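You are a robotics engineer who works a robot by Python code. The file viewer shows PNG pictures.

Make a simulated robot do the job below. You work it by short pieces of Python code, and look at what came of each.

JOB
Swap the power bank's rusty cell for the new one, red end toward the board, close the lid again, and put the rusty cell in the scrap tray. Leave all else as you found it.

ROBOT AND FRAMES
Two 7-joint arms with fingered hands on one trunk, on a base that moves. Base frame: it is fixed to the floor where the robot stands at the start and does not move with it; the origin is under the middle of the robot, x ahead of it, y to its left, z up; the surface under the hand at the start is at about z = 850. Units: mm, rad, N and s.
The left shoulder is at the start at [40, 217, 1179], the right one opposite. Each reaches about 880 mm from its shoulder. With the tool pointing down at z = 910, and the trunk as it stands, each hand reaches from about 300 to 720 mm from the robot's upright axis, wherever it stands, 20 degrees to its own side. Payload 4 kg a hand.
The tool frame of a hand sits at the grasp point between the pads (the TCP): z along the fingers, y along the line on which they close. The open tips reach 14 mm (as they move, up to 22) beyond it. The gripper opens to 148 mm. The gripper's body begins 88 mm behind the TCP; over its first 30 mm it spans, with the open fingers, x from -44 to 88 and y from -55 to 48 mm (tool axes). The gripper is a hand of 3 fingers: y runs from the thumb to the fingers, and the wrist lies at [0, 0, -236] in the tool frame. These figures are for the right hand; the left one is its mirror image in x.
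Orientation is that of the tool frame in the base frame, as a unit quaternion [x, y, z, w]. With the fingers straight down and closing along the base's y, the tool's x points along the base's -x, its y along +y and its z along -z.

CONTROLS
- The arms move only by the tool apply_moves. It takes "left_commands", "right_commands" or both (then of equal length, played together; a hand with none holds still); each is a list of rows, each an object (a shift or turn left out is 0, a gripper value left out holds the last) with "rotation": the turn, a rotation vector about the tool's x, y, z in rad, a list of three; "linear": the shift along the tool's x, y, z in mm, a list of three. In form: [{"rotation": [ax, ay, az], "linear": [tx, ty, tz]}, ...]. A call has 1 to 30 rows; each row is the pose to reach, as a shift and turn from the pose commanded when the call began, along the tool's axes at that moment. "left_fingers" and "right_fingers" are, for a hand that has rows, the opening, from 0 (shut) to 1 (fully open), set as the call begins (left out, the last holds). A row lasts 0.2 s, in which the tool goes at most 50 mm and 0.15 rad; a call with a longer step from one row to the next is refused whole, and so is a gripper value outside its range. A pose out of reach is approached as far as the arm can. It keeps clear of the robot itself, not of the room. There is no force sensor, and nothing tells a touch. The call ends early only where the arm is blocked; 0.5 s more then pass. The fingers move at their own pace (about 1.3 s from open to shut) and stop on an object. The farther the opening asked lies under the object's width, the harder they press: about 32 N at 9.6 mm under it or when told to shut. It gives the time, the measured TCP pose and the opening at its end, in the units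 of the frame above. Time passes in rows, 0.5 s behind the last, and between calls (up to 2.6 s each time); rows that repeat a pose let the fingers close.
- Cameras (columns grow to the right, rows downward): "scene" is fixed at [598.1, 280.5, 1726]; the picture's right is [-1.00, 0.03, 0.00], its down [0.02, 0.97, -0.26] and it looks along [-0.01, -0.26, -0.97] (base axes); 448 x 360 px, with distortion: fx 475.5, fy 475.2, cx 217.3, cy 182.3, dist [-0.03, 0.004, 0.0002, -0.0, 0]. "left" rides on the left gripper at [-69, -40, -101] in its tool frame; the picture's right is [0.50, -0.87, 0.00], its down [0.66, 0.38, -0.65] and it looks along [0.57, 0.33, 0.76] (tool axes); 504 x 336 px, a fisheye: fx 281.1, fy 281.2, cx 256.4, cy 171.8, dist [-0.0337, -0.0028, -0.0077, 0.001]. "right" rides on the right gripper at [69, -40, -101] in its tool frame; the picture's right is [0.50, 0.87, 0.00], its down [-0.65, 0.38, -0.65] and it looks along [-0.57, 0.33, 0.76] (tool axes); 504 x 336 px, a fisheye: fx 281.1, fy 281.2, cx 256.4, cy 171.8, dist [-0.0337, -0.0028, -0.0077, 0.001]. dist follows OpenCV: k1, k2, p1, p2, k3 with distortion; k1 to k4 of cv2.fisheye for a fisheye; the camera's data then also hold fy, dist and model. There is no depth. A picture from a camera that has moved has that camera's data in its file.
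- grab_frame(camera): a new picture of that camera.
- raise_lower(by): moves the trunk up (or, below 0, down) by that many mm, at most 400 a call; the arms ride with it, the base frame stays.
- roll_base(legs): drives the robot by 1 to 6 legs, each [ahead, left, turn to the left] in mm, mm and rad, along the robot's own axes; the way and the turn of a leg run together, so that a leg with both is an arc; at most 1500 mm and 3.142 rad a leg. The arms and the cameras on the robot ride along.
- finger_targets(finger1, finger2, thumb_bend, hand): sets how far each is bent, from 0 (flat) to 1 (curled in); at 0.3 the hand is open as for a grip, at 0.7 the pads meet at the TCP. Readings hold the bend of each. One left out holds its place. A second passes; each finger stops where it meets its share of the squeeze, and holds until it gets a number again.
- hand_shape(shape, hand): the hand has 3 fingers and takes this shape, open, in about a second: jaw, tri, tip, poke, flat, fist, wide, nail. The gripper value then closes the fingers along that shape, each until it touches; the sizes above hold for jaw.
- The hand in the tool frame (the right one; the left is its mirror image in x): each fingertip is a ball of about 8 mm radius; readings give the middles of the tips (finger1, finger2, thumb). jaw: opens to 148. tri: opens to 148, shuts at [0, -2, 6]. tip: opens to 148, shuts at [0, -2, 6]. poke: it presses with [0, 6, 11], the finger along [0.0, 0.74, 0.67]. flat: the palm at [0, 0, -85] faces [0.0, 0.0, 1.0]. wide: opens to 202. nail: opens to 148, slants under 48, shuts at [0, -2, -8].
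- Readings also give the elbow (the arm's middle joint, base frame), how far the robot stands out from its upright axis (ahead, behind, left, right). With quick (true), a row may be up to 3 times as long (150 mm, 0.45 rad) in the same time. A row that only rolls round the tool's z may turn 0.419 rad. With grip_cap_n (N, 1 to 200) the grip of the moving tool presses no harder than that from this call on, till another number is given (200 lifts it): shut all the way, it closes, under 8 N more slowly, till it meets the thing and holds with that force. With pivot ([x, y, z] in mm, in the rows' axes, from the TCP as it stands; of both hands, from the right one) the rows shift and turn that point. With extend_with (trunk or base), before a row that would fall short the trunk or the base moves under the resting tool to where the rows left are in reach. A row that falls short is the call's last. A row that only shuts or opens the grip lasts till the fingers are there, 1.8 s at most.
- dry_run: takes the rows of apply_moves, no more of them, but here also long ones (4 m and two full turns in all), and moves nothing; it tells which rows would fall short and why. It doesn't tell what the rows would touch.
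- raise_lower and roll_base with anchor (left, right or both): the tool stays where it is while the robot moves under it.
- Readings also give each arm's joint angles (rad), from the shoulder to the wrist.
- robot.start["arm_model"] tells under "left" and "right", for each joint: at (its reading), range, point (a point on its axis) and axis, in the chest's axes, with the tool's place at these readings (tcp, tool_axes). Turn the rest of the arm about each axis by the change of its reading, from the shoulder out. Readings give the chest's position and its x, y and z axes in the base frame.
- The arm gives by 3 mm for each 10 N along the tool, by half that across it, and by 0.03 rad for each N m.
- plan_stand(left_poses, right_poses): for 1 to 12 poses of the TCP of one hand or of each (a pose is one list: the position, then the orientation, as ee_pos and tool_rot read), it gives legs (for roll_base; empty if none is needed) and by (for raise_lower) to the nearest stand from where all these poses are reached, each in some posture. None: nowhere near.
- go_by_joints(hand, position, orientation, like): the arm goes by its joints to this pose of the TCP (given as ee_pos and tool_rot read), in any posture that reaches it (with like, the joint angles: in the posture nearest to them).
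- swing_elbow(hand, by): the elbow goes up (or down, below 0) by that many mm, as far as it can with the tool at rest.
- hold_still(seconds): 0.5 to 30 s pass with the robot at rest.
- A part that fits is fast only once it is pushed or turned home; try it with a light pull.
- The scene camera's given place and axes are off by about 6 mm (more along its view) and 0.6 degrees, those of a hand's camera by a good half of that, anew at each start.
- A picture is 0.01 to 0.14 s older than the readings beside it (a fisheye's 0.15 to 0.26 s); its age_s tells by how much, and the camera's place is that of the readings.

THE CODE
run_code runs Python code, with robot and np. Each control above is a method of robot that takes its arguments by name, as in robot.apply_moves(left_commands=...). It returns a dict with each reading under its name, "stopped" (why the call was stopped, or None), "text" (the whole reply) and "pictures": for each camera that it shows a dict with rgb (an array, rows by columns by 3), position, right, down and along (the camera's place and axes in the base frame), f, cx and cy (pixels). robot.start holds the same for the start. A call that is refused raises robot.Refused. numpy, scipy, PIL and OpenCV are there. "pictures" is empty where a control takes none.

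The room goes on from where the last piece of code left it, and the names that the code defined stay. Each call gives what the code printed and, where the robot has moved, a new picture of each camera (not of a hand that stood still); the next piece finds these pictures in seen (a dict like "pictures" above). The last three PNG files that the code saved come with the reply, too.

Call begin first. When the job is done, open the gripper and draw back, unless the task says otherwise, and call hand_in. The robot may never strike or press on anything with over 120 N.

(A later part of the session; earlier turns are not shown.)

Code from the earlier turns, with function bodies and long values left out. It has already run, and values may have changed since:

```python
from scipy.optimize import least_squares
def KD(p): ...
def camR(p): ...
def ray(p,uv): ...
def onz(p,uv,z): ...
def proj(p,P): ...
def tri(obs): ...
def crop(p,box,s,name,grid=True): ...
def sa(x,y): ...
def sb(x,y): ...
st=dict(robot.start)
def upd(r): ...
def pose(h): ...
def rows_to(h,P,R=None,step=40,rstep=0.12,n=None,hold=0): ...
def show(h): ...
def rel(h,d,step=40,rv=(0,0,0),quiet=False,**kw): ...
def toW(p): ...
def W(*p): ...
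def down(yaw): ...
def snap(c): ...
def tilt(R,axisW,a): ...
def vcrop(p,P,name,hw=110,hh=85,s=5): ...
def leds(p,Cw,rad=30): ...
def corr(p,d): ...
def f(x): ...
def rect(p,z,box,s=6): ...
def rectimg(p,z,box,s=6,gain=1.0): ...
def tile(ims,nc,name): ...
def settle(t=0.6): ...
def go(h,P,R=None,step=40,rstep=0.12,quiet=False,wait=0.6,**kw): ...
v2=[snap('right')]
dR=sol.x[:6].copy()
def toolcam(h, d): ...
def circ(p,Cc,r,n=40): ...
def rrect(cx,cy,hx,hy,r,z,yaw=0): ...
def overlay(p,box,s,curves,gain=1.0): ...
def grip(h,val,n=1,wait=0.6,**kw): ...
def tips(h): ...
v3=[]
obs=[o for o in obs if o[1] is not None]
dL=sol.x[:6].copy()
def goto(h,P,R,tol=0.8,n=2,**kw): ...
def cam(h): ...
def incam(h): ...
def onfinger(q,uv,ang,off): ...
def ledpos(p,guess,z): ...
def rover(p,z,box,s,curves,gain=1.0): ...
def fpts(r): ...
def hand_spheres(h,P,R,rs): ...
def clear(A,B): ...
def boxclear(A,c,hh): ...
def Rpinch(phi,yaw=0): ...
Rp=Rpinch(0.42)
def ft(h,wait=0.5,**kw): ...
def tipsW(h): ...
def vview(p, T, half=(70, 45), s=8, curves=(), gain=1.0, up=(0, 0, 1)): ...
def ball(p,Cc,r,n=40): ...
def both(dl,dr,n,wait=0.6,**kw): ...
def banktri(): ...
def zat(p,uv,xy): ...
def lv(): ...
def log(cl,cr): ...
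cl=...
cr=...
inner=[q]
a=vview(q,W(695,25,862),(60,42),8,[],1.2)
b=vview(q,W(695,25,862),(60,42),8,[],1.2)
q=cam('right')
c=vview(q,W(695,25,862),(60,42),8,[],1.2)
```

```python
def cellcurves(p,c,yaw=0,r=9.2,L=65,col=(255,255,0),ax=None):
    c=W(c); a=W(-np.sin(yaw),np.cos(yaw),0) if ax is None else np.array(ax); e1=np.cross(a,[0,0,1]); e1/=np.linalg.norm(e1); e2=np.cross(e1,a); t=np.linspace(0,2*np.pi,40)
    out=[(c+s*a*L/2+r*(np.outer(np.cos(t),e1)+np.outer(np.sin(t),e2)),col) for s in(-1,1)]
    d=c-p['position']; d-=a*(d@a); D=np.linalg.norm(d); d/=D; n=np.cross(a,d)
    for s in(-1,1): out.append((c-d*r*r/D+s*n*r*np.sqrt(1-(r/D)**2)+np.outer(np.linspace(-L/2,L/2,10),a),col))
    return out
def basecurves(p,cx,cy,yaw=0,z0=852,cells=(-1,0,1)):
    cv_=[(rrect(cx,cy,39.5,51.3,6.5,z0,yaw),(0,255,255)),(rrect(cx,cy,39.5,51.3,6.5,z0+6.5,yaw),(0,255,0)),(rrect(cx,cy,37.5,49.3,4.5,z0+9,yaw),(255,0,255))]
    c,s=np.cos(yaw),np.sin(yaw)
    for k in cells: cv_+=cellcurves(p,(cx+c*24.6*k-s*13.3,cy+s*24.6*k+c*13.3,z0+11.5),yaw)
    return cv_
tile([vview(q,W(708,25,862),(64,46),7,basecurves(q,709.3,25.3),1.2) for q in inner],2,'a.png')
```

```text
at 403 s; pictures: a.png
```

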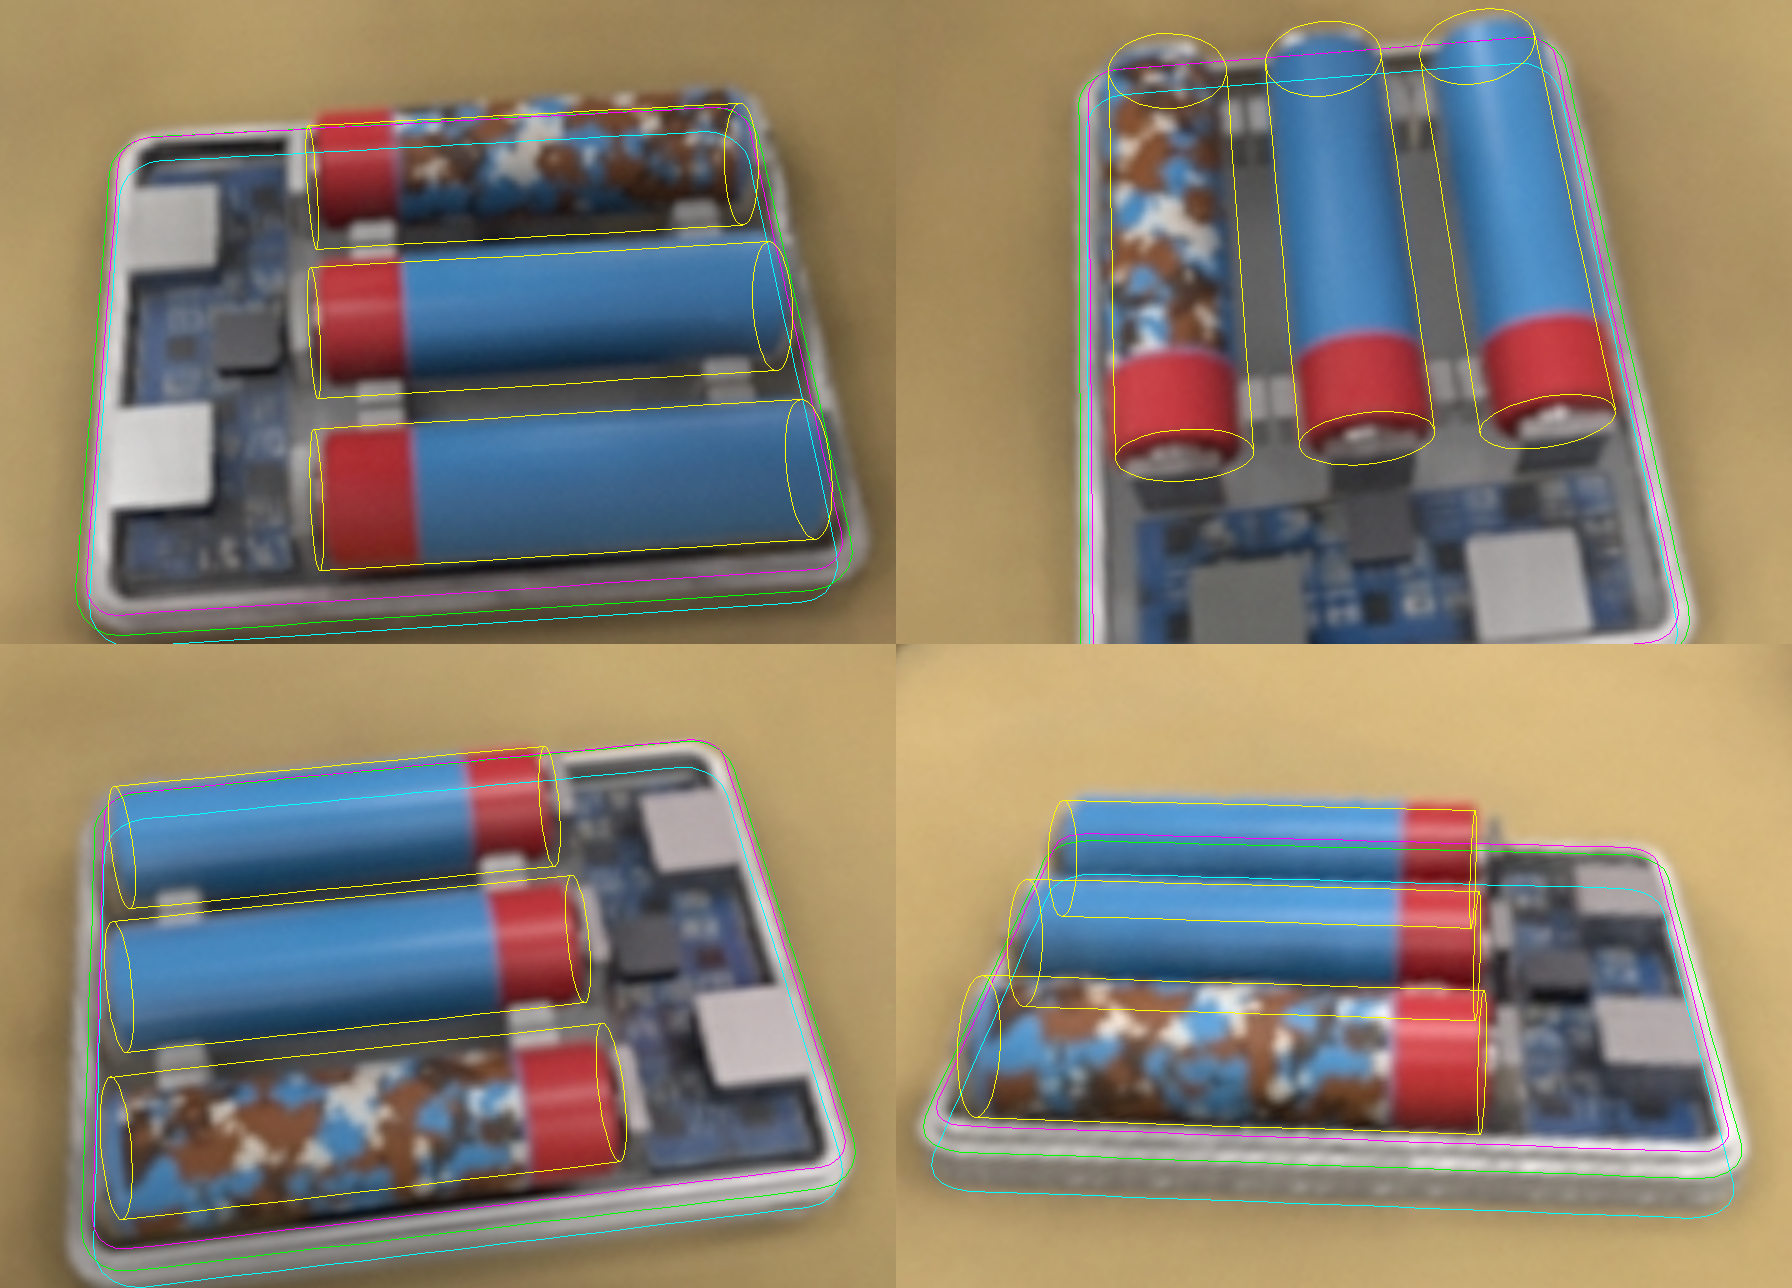

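```python
def calib(vs,rads,ztop):
    global obs
    obs=[(p,leds(p,W(707,-40,876),rad=r)) for p,r in zip(vs,rads)]
    def g(x): return f(np.r_[x[:8],ztop,x[8:]])
    s=least_squares(g,np.r_[np.zeros(6),707,-39,0,6.8]); return s
for zt_ in (875,877,878.5):
    s=calib(v2,[22]*8+[16],zt_); print('R',zt_,s.x,round(s.cost,1))
    s=calib(v3,[24]*8,zt_); print('L',zt_,s.x,round(s.cost,1))
go('right',W(640,-60,990),down(0))
ims=[]
for sh in('nail','tip','tri'):
    upd(robot.hand_shape(shape=sh,hand='right'))
    for g in(0.3,0.17,0.05):
        grip('right',g); tips('right'); q=snap('right'); ims.append(crop(q,(110,70,400,250),2,'/tmp/x.bmp',False))
tile(ims,3,'a.png')
```

```text
R 875 [  1.77   0.07   1.76  -0.29   0.31  -0.24 706.67 -39.56  -0.     6.8 ] 26.5
L 875 [  1.11   0.68  -1.08   0.22   0.01  -0.34 706.94 -37.85   0.     6.72] 22.7
R 877 [  1.69   1.2    1.08  -0.37   0.35  -0.4  706.7  -39.39   0.     6.77] 28.8
L 877 [  1.07   1.84  -2.03   0.21   0.08  -0.31 706.85 -37.79   0.     6.71] 20.7
R 878.5 [  1.63   2.05   0.55  -0.44   0.38  -0.52 706.72 -39.26   0.     6.75] 33.1
L 878.5 [  1.05   2.71  -2.77   0.2    0.13  -0.3  706.78 -37.75   0.     6.69] 21.6
right t 405.7 pos [634.5  94.5 990.2] W [638.47 -62.22 990.2 ] z [0.004, -0.003, -1.0] y [-0.246, 0.969, -0.004] w 146.8
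right nail w 46.7 bend [0.62, 0.62, 0.51] tips [[26.3, 14.5, -7.6], [-25.9, 15.4, -9.2], [-0.5, -30.0, -8.4]]
right nail w 24.9 bend [0.69, 0.69, 0.57] tips [[17.3, 10.1, -8.0], [-18.6, 9.7, -8.1], [-0.6, -19.7, -7.4]]
right nail w 7.7 bend [0.73, 0.73, 0.61] tips [[9.9, 6.1, -7.4], [-10.0, 5.6, -8.4], [0.0, -12.1, -7.4]]
right tip w 44.0 bend [0.58, 0.58, 0.58] tips [[25.5, 15.4, 6.0], [-25.4, 15.0, 6.3], [0.7, -30.6, 6.1]]
right tip w 25.1 bend [0.63, 0.64, 0.63] tips [[17.3, 10.3, 6.4], [-17.0, 9.4, 6.2], [0.0, -21.2, 6.2]]
right tip w 8.1 bend [0.68, 0.68, 0.68] tips [[9.8, 5.2, 6.6], [-9.8, 6.1, 5.3], [-0.1, -12.1, 6.5]]
right tri w 43.5 bend [0.58, 0.58, 0.58] tips [[25.7, 15.3, 5.5], [-26.9, 15.4, 5.7], [0.1, -30.1, 6.0]]
right tri w 25.5 bend [0.63, 0.64, 0.63] tips [[18.0, 10.0, 5.3], [-17.8, 9.8, 5.8], [-0.1, -20.4, 6.1]]
right tri w 6.4 bend [0.68, 0.68, 0.68] tips [[9.9, 6.1, 6.5], [-9.9, 6.0, 5.7], [-0.3, -10.9, 6.4]]
at 430 s; pictures: scene, right, a.png
```

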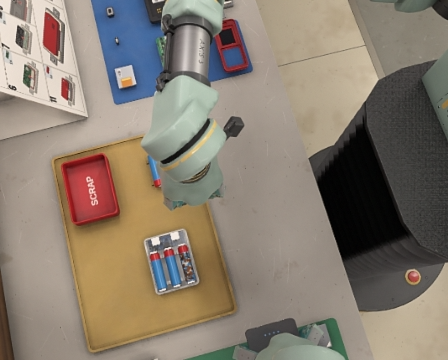

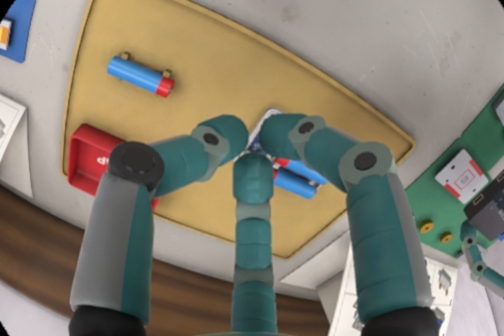

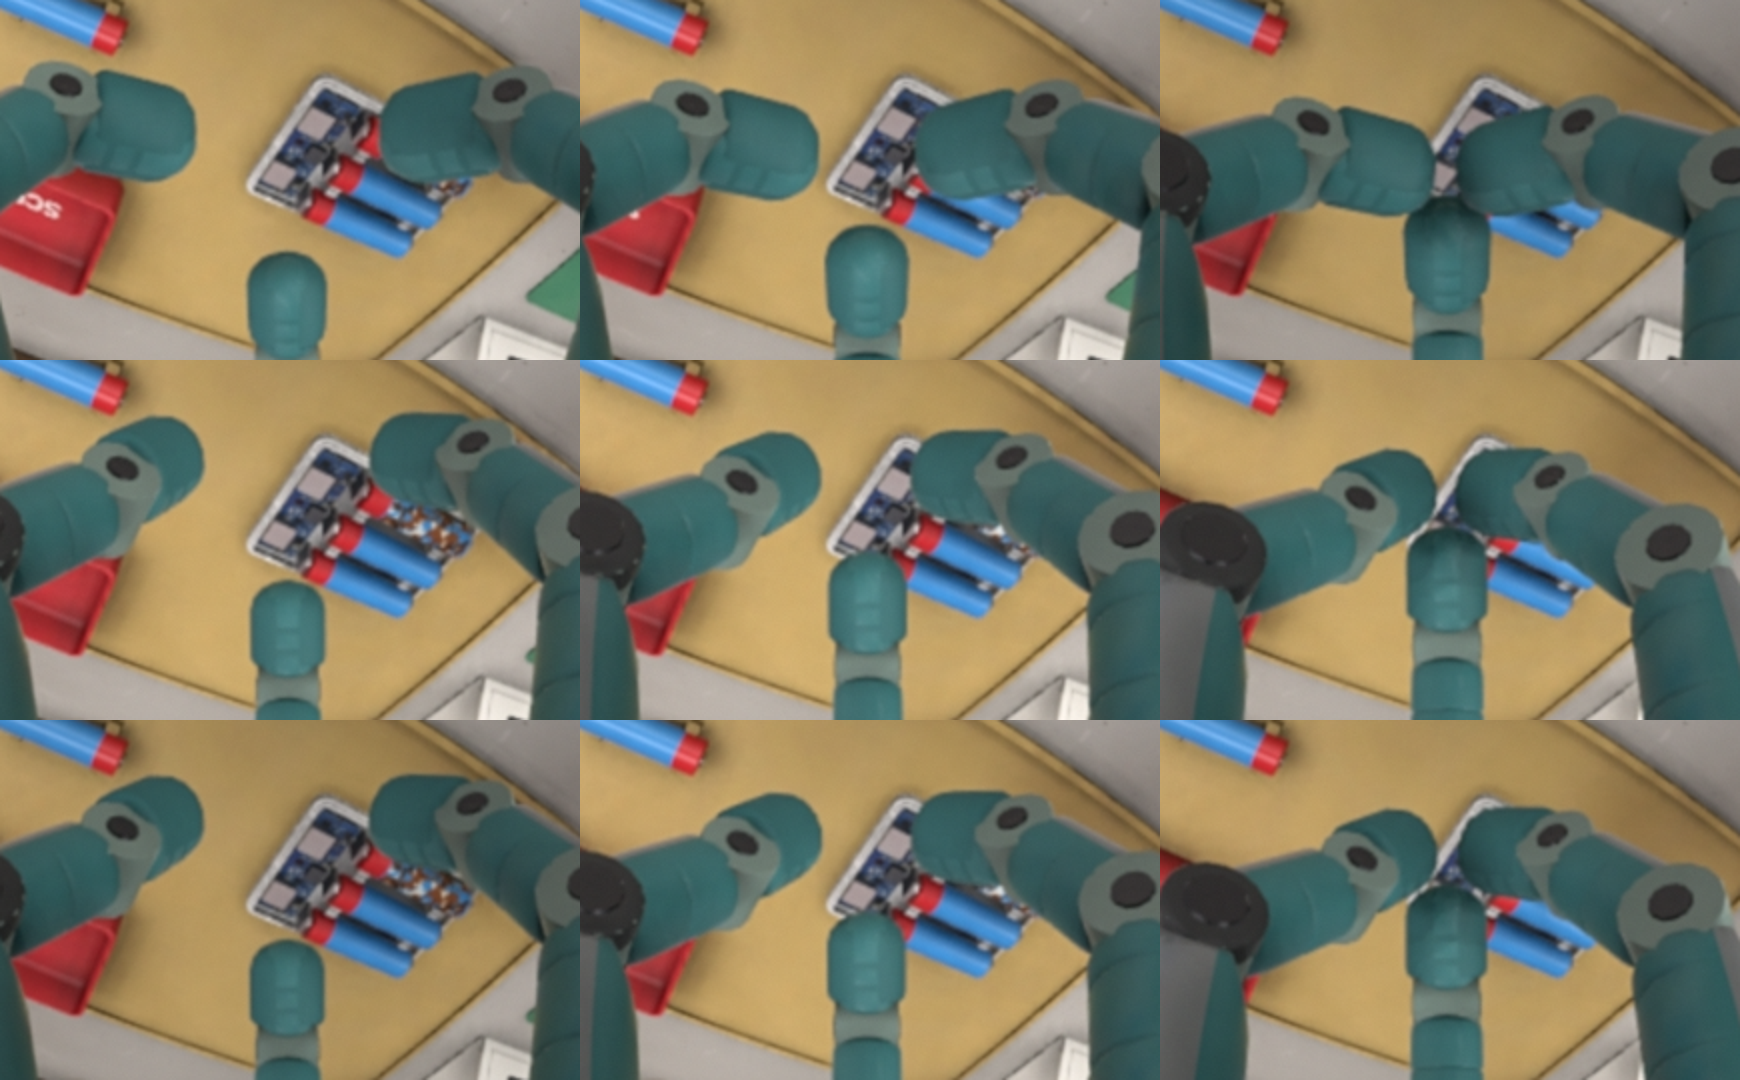

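```python
dR_old,dL_old=dR.copy(),dL.copy()
dR=calib(v2,[22]*8+[16],878)['x'][:6]; dL=calib(v3,[24]*8,878)['x'][:6]; Z0=855
upd(robot.hand_shape(shape='jaw',hand='right'))
Rc=tilt(down(np.pi/2+0.01),(0,1,0),-0.22); print(toW(Rc.apply(np.eye(3))))
go('right',W(685,20,940),down(np.pi/2),rstep=0.14)
q1=cam('right')
go('right',W(676,39,905),Rc,step=15)
q2=cam('right')
def basecurves(p,cx,cy,yaw=0,z0=855,cells=(-1,0,1)):
    cv_=[(rrect(cx,cy,39.5,51.3,6.5,z0,yaw),(0,255,255)),(rrect(cx,cy,39.5,51.3,6.5,z0+6.5,yaw),(0,255,0))]
    c,s=np.cos(yaw),np.sin(yaw)
    for k in cells: cv_+=cellcurves(p,(cx+c*25*k-s*13.3,cy+s*25*k+c*13.3,z0+11.7),yaw,r=9.1,L=64)
    return cv_
tile([rover(q,866.7,(660,760,-35,90),7,basecurves(q,708.8,26.3,0.01),1.2) for q in (q1,q2)],2,'a.png')
```

```text
[[ 0.01 -1.    0.  ]
 [-0.98 -0.01 -0.22]
 [ 0.22  0.   -0.98]]
right t 435.0 pos [659.6 188.  937.6] W [685.5  22.4 937.6] z [-0.006, -0.001, -1.0] y [-0.971, -0.239, 0.006] w 147.7
right t 437.0 pos [647.7 201.4 907.2] W [677.21  38.28 907.2 ] z [0.214, 0.053, -0.975] y [-0.944, -0.245, -0.221] w 147.7
at 437 s; pictures: scene, right, a.png
```

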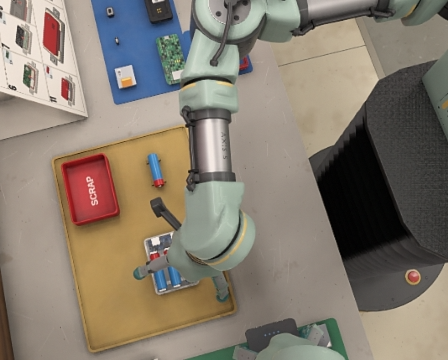

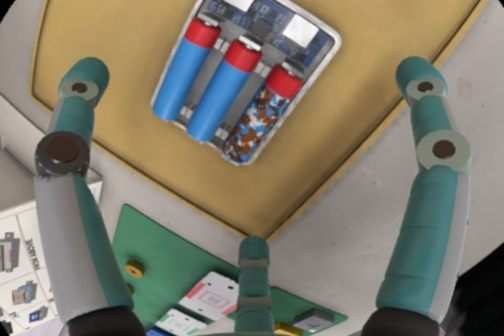

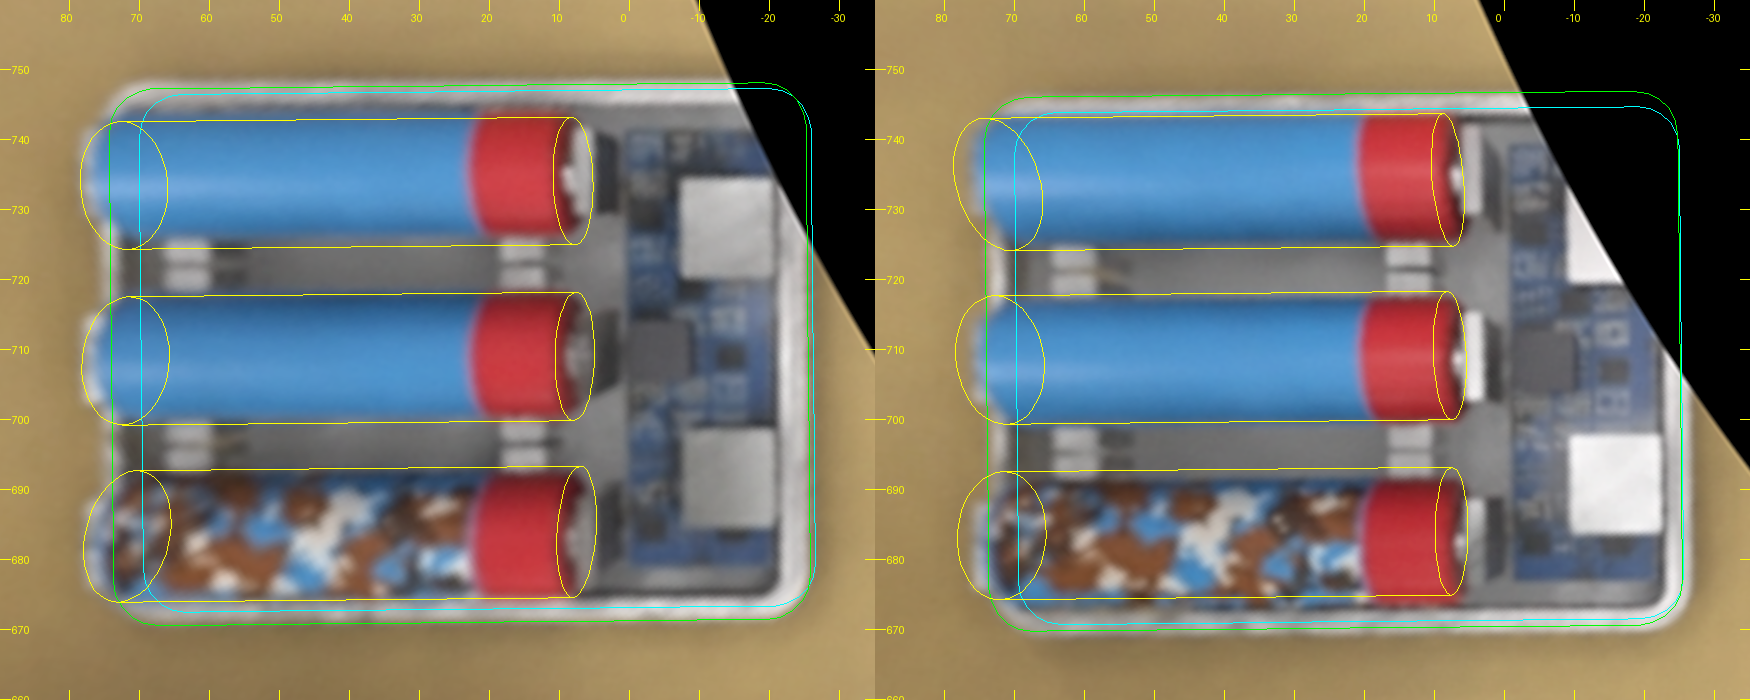

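```python
ft('right',finger1=0.58,finger2=0.58,thumb_bend=0.635)
Rc=tilt(down(np.pi/2+0.003),(0,1,0),-0.22)
th=np.array(st['right_fingertips'][2]); 
Pt=W(695.7,38.5,866.7+11.2)-Rc.apply([0,th[1],6]); print(toW(Pt))
goto('right',Pt+[0,0,8],Rc,step=6); print(tipsW('right'))
c0=pose('right')[0]; cz=c0[2]
for dz in(4,2,2,1.5):
    rel('right',[0,0,-dz],step=2,quiet=True); cz-=dz
    print('give %.1f'%(pose('right')[0][2]-cz),tipsW('right').ravel())
    if pose('right')[0][2]-cz>1.5: break
q=cam('right'); vview(q,W(690,35,870),(55,40),9,[(ball(q,W(t),8),(255,255,0)) for t in tipsW('right')],1.3).save('a.png')
```

```text
right fingers w 31.7 bend [0.57, 0.57, 0.62] tips [[27.1, 15.6, 6.4], [-26.8, 16.1, 5.3], [0.0, -20.7, 6.1]]
[674.19  38.44 879.24]
right t 444.1 pos [646.3 201.6 887.7] W [675.9   38.82 887.7 ] z [0.213, 0.053, -0.976] y [-0.947, -0.236, -0.22] w 31.7
[[662.06  11.73 878.03]
 [661.38  65.63 879.  ]
 [697.43  38.79 886.29]]
give 0.4 [661.62  10.81 874.43 660.95  64.71 875.4  697.    37.87 882.69]
give -0.2 [660.07  12.02 871.83 659.39  65.92 872.8  695.44  39.08 880.09]
give -0.1 [660.41  10.08 869.93 659.73  63.98 870.9  695.78  37.14 878.19]
give 0.5 [661.06  10.23 869.03 660.39  64.13 870.   696.83  37.49 877.38]
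at 451 s; pictures: scene, right, a.png
```

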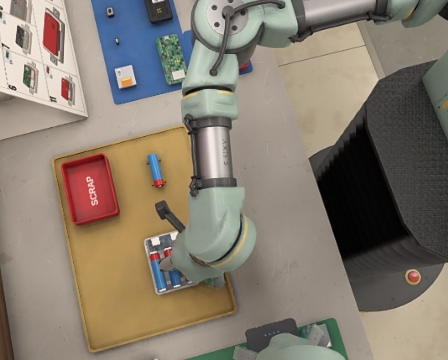

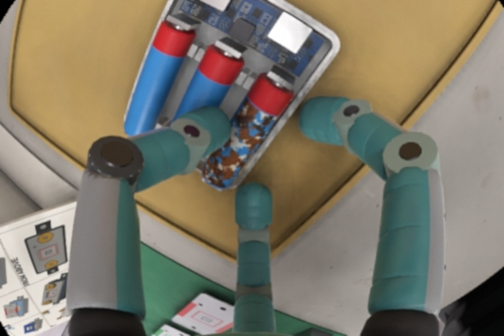

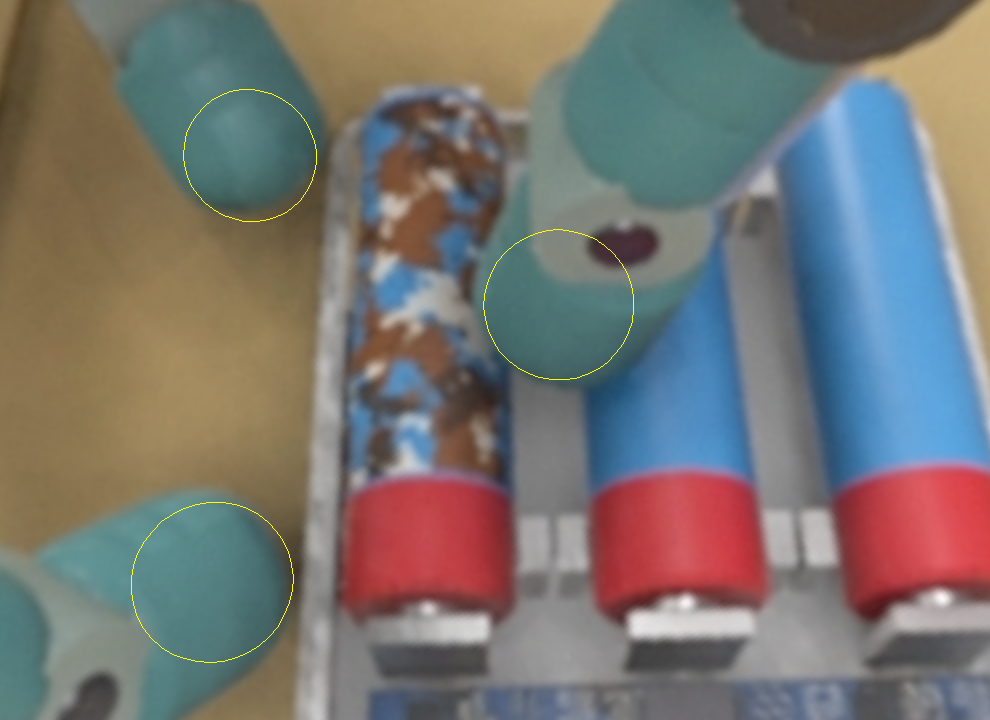

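```python
rel('right',[0,0,-1.5],step=2,quiet=True); cz-=1.5
print('give %.1f'%(pose('right')[0][2]-cz),tipsW('right').ravel())
ft('right',finger1=0.61,finger2=0.61); print(tipsW('right').ravel())
grip('right',0.0,grip_cap_n=14,wait=1.0); tips('right'); print('give %.1f'%(pose('right')[0][2]-cz),tipsW('right').ravel())
q=cam('right'); a=vview(q,W(690,35,870),(55,40),8,[(ball(q,W(t),8),(255,255,0)) for t in tipsW('right')],1.3); a.save('a.png')
```

```text
give 1.5 [660.75  11.03 868.53 660.07  64.93 869.5  702.21  38.18 881.65]
right fingers w 28.5 bend [0.61, 0.61, 0.58] tips [[21.0, 11.6, 5.9], [-21.7, 12.0, 6.1], [-0.3, -26.3, 3.1]]
[665.03  17.   869.8  664.73  59.7  869.51 701.41  38.26 880.85]
right jaw w 14.1 bend [0.71, 0.7, 0.62] tips [[5.7, 2.0, 5.1], [-6.3, 3.7, 6.1], [0.0, -21.4, 6.3]]
give 1.9 [673.29  33.34 873.2  671.85  45.34 871.81 696.37  39.06 877.21]
at 460 s; pictures: scene, right, a.png
```

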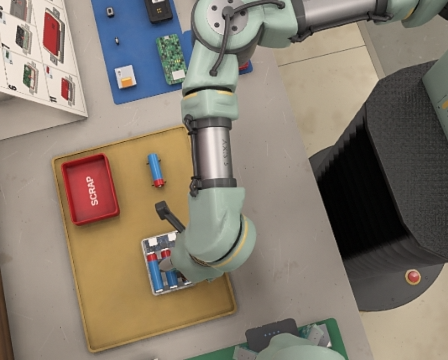

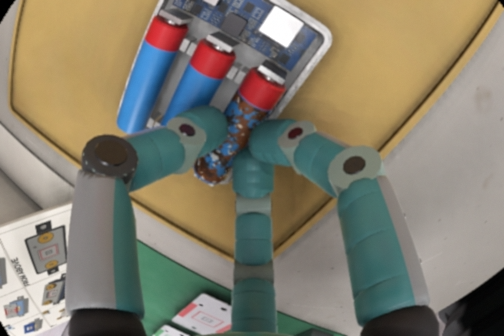

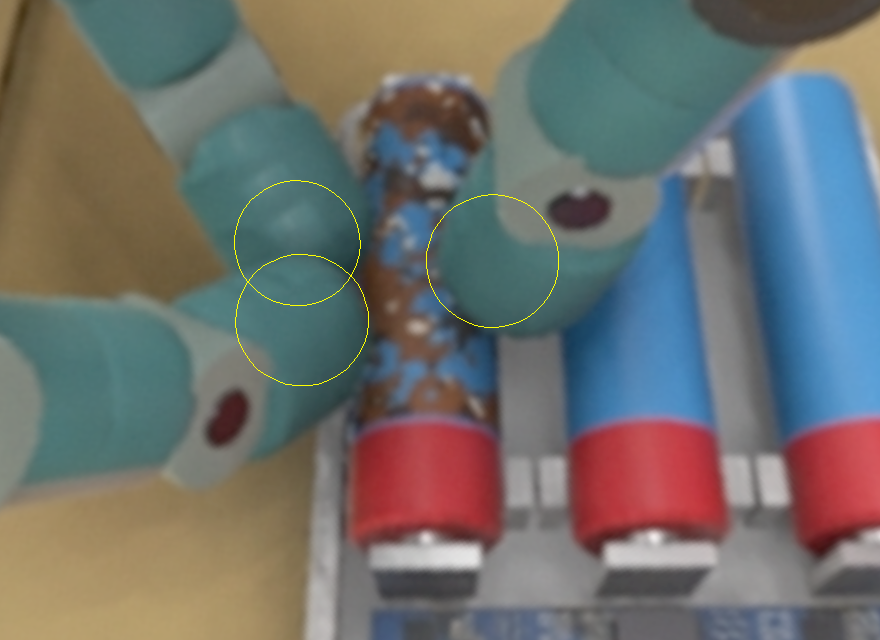

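```python
rel('right',[0,0,11],step=1.5); tips('right'); print(tipsW('right').ravel())
q=cam('right'); a=vview(q,W(695,35,872),(60,50),8,[(ball(q,W(t),8),(255,255,0)) for t in tipsW('right')],1.3); a.save('a.png')
p=cam('left'); vview(p,W(700,35,870),(70,50),6,[],1.2).save('b.png')
```

```text
right t 465.2 pos [647.  200.3 887.8] W [676.26  37.38 887.8 ] z [0.216, 0.051, -0.975] y [-0.946, -0.237, -0.222] w 0.0
right jaw w 0.0 bend [0.71, 0.7, 0.7] tips [[4.5, 2.0, 6.2], [-5.7, 3.3, 6.0], [-0.3, -7.5, 6.1]]
[675.69  32.86 881.33 674.38  43.06 881.2  684.93  37.67 883.52]
at 467 s; pictures: scene, right, a.png, b.png
```

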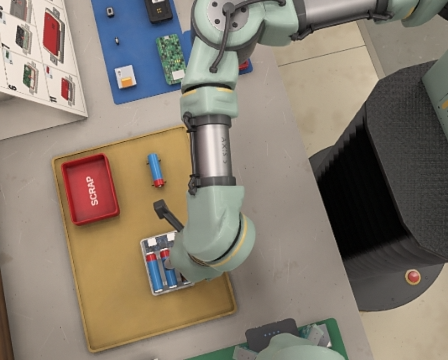

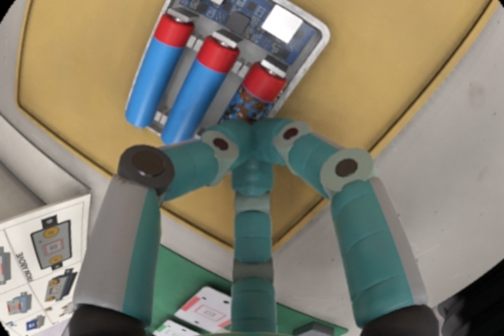

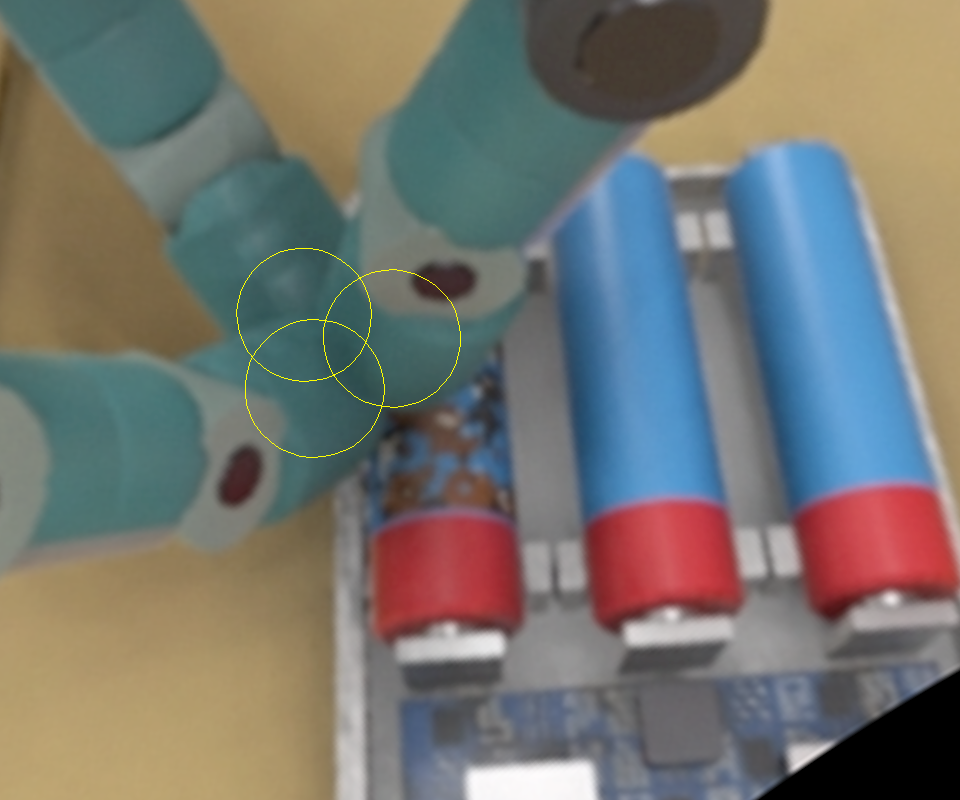

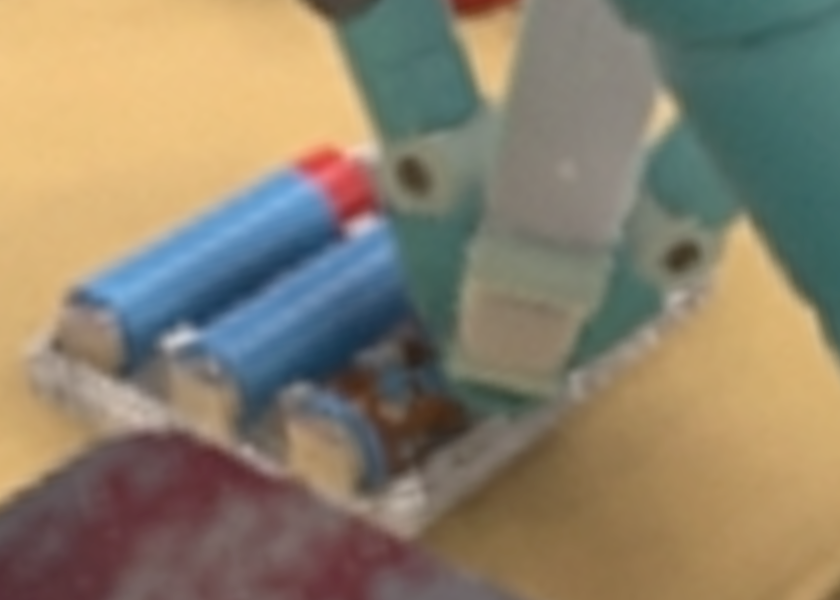

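```python
rel('right',[0,0,35],step=12)
grip('right',1.0)
go('right',W(690,30,925),down(np.pi/2+0.8),rstep=0.14)
go('right',W(695,35,905),down(2.62),rstep=0.14); q1=cam('right')
go('right',W(690,40,905),down(np.pi+0.5),rstep=0.14); q2=cam('right')
def basecurves(p,cx,cy,yaw=0,z0=855,cells=(-1,0,1)):
    cv_=[(rrect(cx,cy,39.5,51.3,6.5,z0,yaw),(0,255,255)),(rrect(cx,cy,39.5,51.3,6.5,z0+6.5,yaw),(0,255,0))]
    c,s=np.cos(yaw),np.sin(yaw)
    for k in cells: cv_+=cellcurves(p,(cx+c*25.7*k-s*13,cy+s*25.7*k+c*13,z0+11.7),yaw,r=9,L=63.5)
    return cv_
tile([rover(q,866.7,(660,765,-35,90),7,basecurves(q,714.5,25.5,0.0),1.2) for q in (q1,q2)],2,'a.png')
vview(q2,W(700,65,866),(45,25),14,[],1.3).save('b.png')
```

```text
right t 471.4 pos [645.9 202.2 924.7] W [675.66  39.49 924.7 ] z [0.216, 0.051, -0.975] y [-0.946, -0.237, -0.222] w 0.0
right t 476.4 pos [660.7 194.1 923.3] W [688.05  28.05 923.3 ] z [-0.007, 0.006, -1.0] y [-0.499, -0.867, -0.002] w 147.2
right t 478.2 pos [667.1 202.  905.4] W [696.17  34.16 905.4 ] z [0.003, -0.005, -1.0] y [-0.273, -0.962, 0.003] w 147.2
right t 481.4 pos [660.7 207.5 904.7] W [691.3   41.05 904.7 ] z [0.0, 0.0, -1.0] y [0.681, -0.732, 0.0] w 147.2
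at 482 s; pictures: scene, right, a.png, b.png
```

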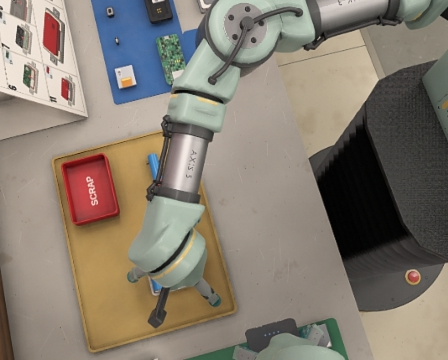

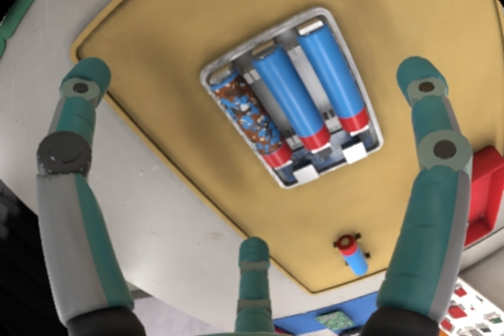

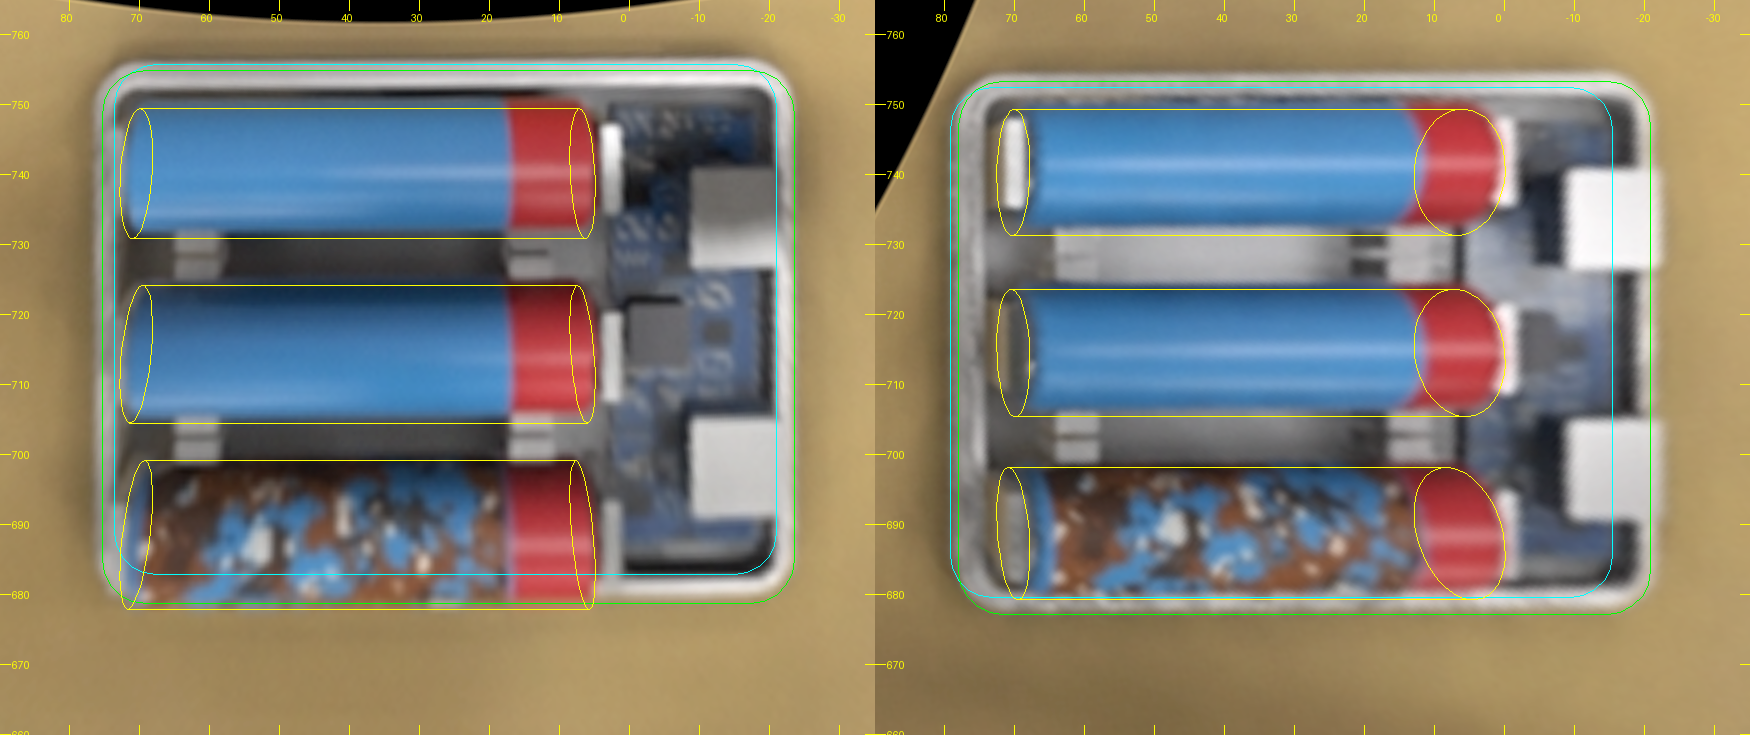

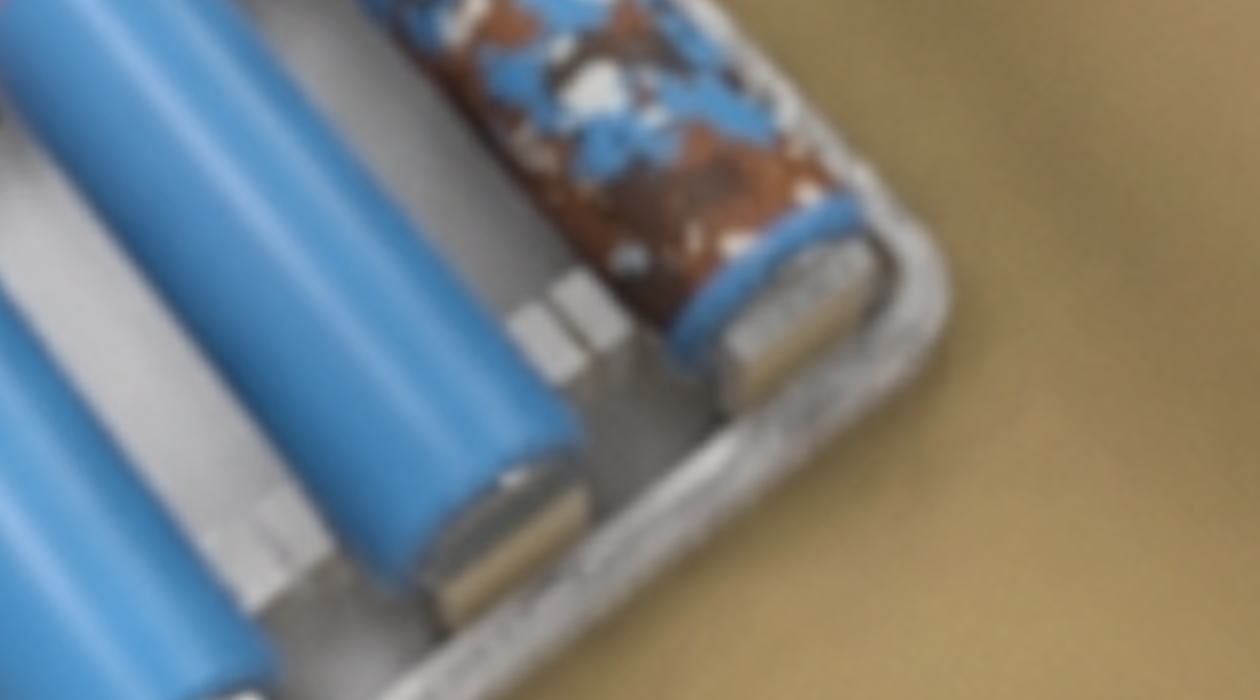

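```python
go('right',W(690,38,915),down(2.4),rstep=0.14,grip_cap_n=9)
go('right',W(682,38,905),Rc,rstep=0.14); q=cam('right')
rover(q,866.7,(660,765,-35,90),8,basecurves(q,714.8,25.3,0.0),1.2).save('b.png')
ft('right',finger1=0.595,finger2=0.595,thumb_bend=0.65)
th=np.array(st['right_fingertips'][2]); 
Pt=W(701.8,38.3,877.5)-Rc.apply([0,th[1],6]); print(toW(Pt))
goto('right',Pt+[0,0,6],Rc,step=6); print(tipsW('right'))
q=cam('right'); vview(q,W(695,35,870),(55,40),9,[(ball(q,W(t),8),(255,255,0)) for t in tipsW('right')],1.3).save('a.png')
```

```text
right t 487.5 pos [660.8 204.2 913.2] W [690.6   37.82 913.2 ] z [-0.001, 0.002, -1.0] y [-0.479, -0.878, -0.001] w 147.2
right t 490.4 pos [651.8 202.9 906.5] W [681.55  38.74 906.5 ] z [0.216, 0.051, -0.975] y [-0.945, -0.241, -0.222] w 147.2
right fingers w 46.3 bend [0.51, 0.51, 0.65] tips [[35.3, 21.5, 10.5], [-36.1, 20.8, 12.4], [0.0, -28.8, 12.2]]
[672.38  38.21 877.07]
right t 501.1 pos [642.3 202.  883. ] W [672.12  40.17 883.  ] z [0.211, 0.055, -0.976] y [-0.946, -0.241, -0.218] w 25.5
[[659.74  15.42 874.24]
 [659.6   65.12 874.31]
 [691.61  39.87 882.44]]
at 501 s; pictures: scene, right, b.png, a.png
```

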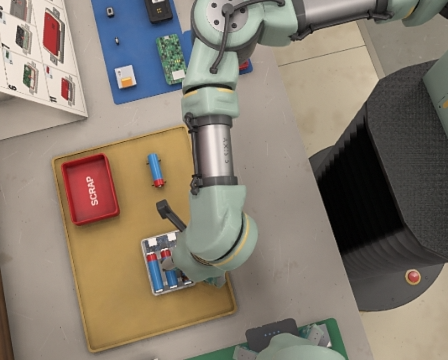

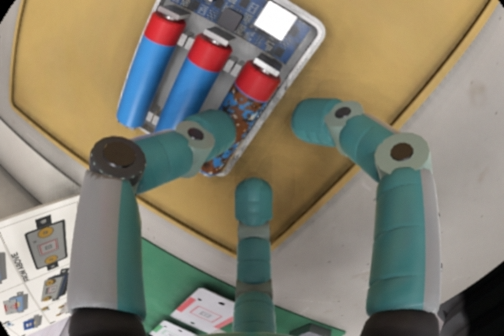

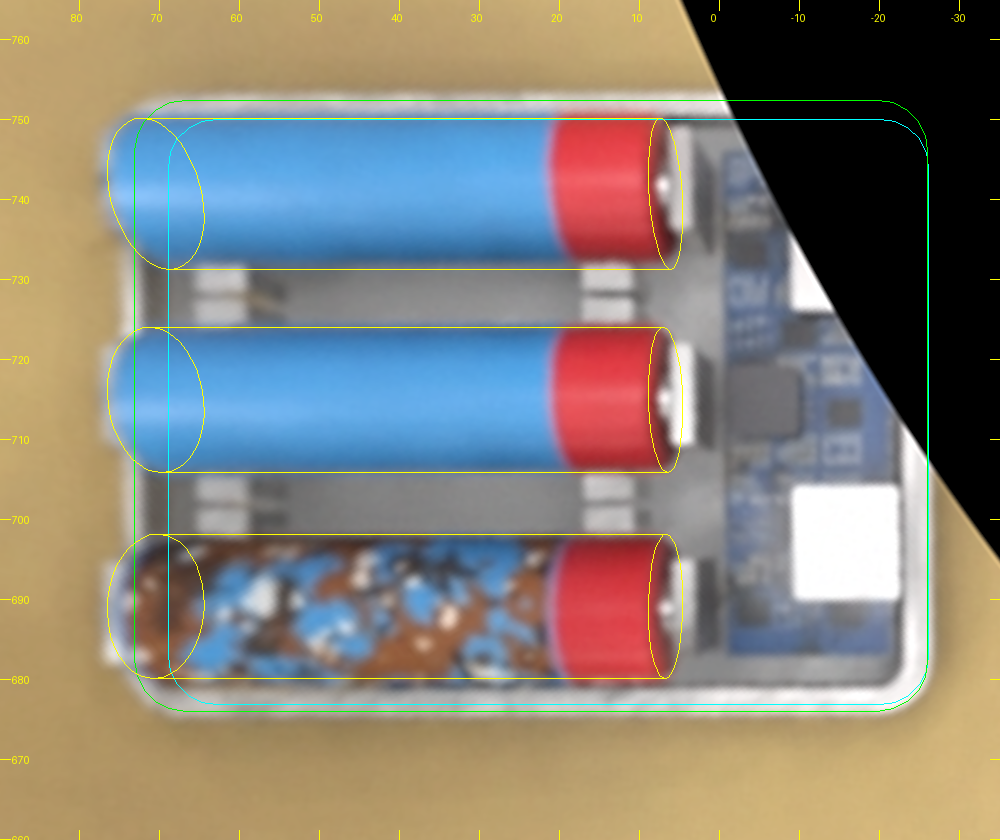

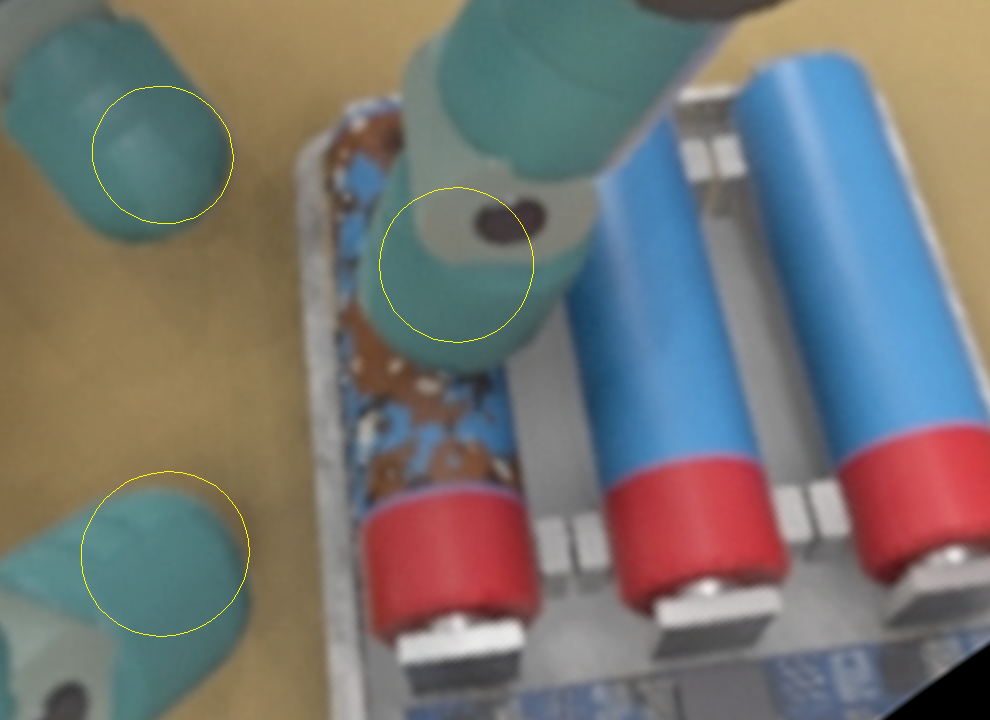

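```python
rel('right',[0,0,5],step=3); tips('right')
th=np.array(st['right_fingertips'][2]); 
Pt=W(701.9,38.3,877.5)-Rc.apply([0,th[1],th[2]]); print(toW(Pt))
goto('right',Pt+[0,0,9],Rc,step=6); print(tipsW('right'))
goto('right',Pt+[0,0,3.5],Rc,step=3); print(tipsW('right'))
q=cam('right'); vview(q,W(695,35,870),(55,40),9,[(ball(q,W(t),8),(255,255,0)) for t in tipsW('right')],1.3).save('a.png')
```

```text
right t 505.8 pos [642.3 199.6 885.8] W [671.53  37.85 885.8 ] z [0.206, 0.051, -0.977] y [-0.947, -0.24, -0.212] w 25.2
right fingers w 25.2 bend [0.59, 0.59, 0.65] tips [[24.7, 14.1, 5.8], [-25.0, 14.0, 5.8], [-0.3, -18.2, 5.9]]
[682.85  38.25 879.29]
right t 510.9 pos [653.1 202.3 888. ] W [682.67  37.85 888.  ] z [0.214, 0.052, -0.975] y [-0.946, -0.238, -0.221] w 25.2
[[670.23  13.11 879.28]
 [670.25  62.81 879.21]
 [701.72  38.17 886.26]]
right t 516.0 pos [653.8 203.  882.1] W [683.51  38.35 882.1 ] z [0.216, 0.053, -0.975] y [-0.946, -0.236, -0.222] w 25.2
[[671.03  13.67 873.32]
 [671.18  63.37 873.33]
 [702.57  38.63 880.39]]
at 516 s; pictures: scene, right, a.png
```

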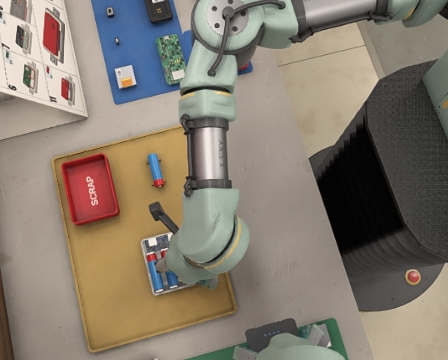

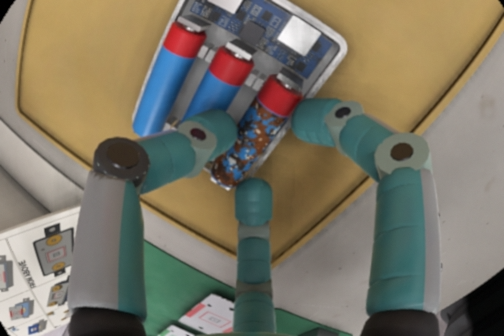

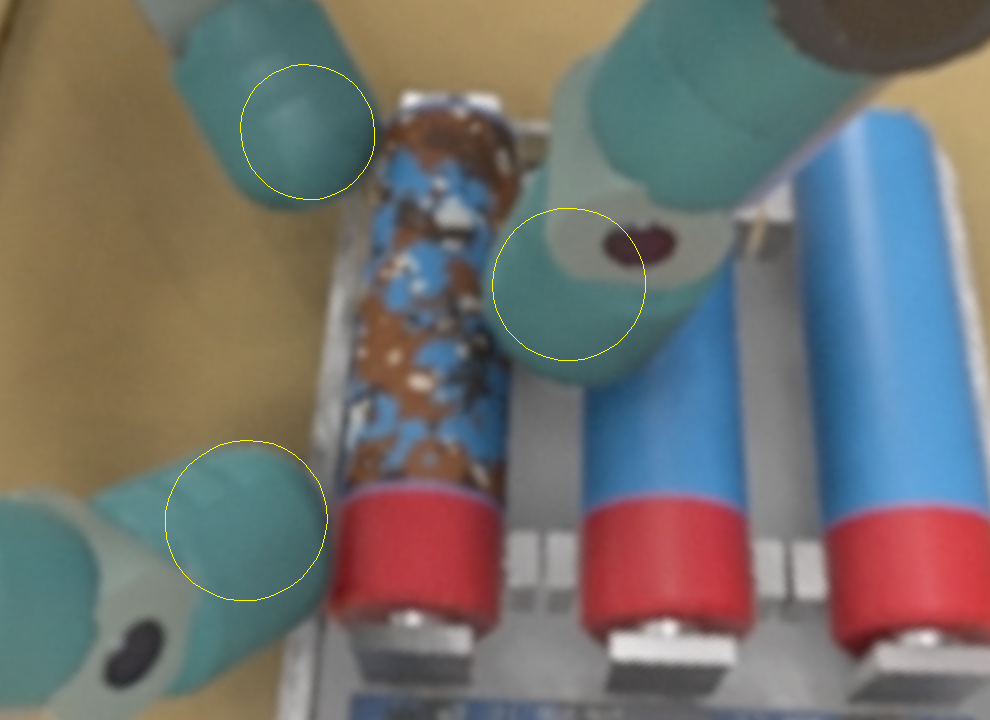

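```python
cz=pose('right')[0][2]
rel('right',W(-0.3,0,-3),step=1,quiet=True); cz-=3
print('give %.1f'%(pose('right')[0][2]-cz),tipsW('right').ravel())
ft('right',finger1=0.625,finger2=0.625,thumb_bend=0.72,wait=1.5); print('give %.1f'%(pose('right')[0][2]-cz),tipsW('right').ravel())
q=cam('right'); a=vview(q,W(695,35,870),(55,40),8,[],1.3)
rel('right',W(-0.5,0,9),step=1.5); tips('right'); print(tipsW('right').ravel())
q=cam('right'); b=vview(q,W(695,35,870),(55,40),8,[],1.3)
p=cam('left'); c=vview(p,W(700,35,870),(55,40),8,[],1.2)
tile([a,b,c],2,'a.png')
```

```text
give 0.4 [669.35  13.34 870.75 670.1   61.24 870.   699.64  38.07 878.16]
right fingers w 17.7 bend [0.61, 0.61, 0.69] tips [[19.9, 13.6, 5.9], [-20.0, 13.4, 5.8], [0.2, -12.7, 7.7]]
give 1.9 [670.82  18.55 872.16 670.97  58.45 872.32 696.83  38.26 876.38]
right t 527.9 pos [652.9 201.6 888.1] W [682.3   37.21 888.1 ] z [0.216, 0.054, -0.975] y [-0.945, -0.238, -0.222] w 8.5
right fingers w 8.5 bend [0.62, 0.62, 0.75] tips [[20.6, 11.6, 6.0], [-20.1, 11.0, 5.8], [-0.1, 2.0, -1.6]]
[672.36  16.59 879.69 672.83  57.29 879.99 680.    37.31 889.22]
at 529 s; pictures: scene, right, a.png
```

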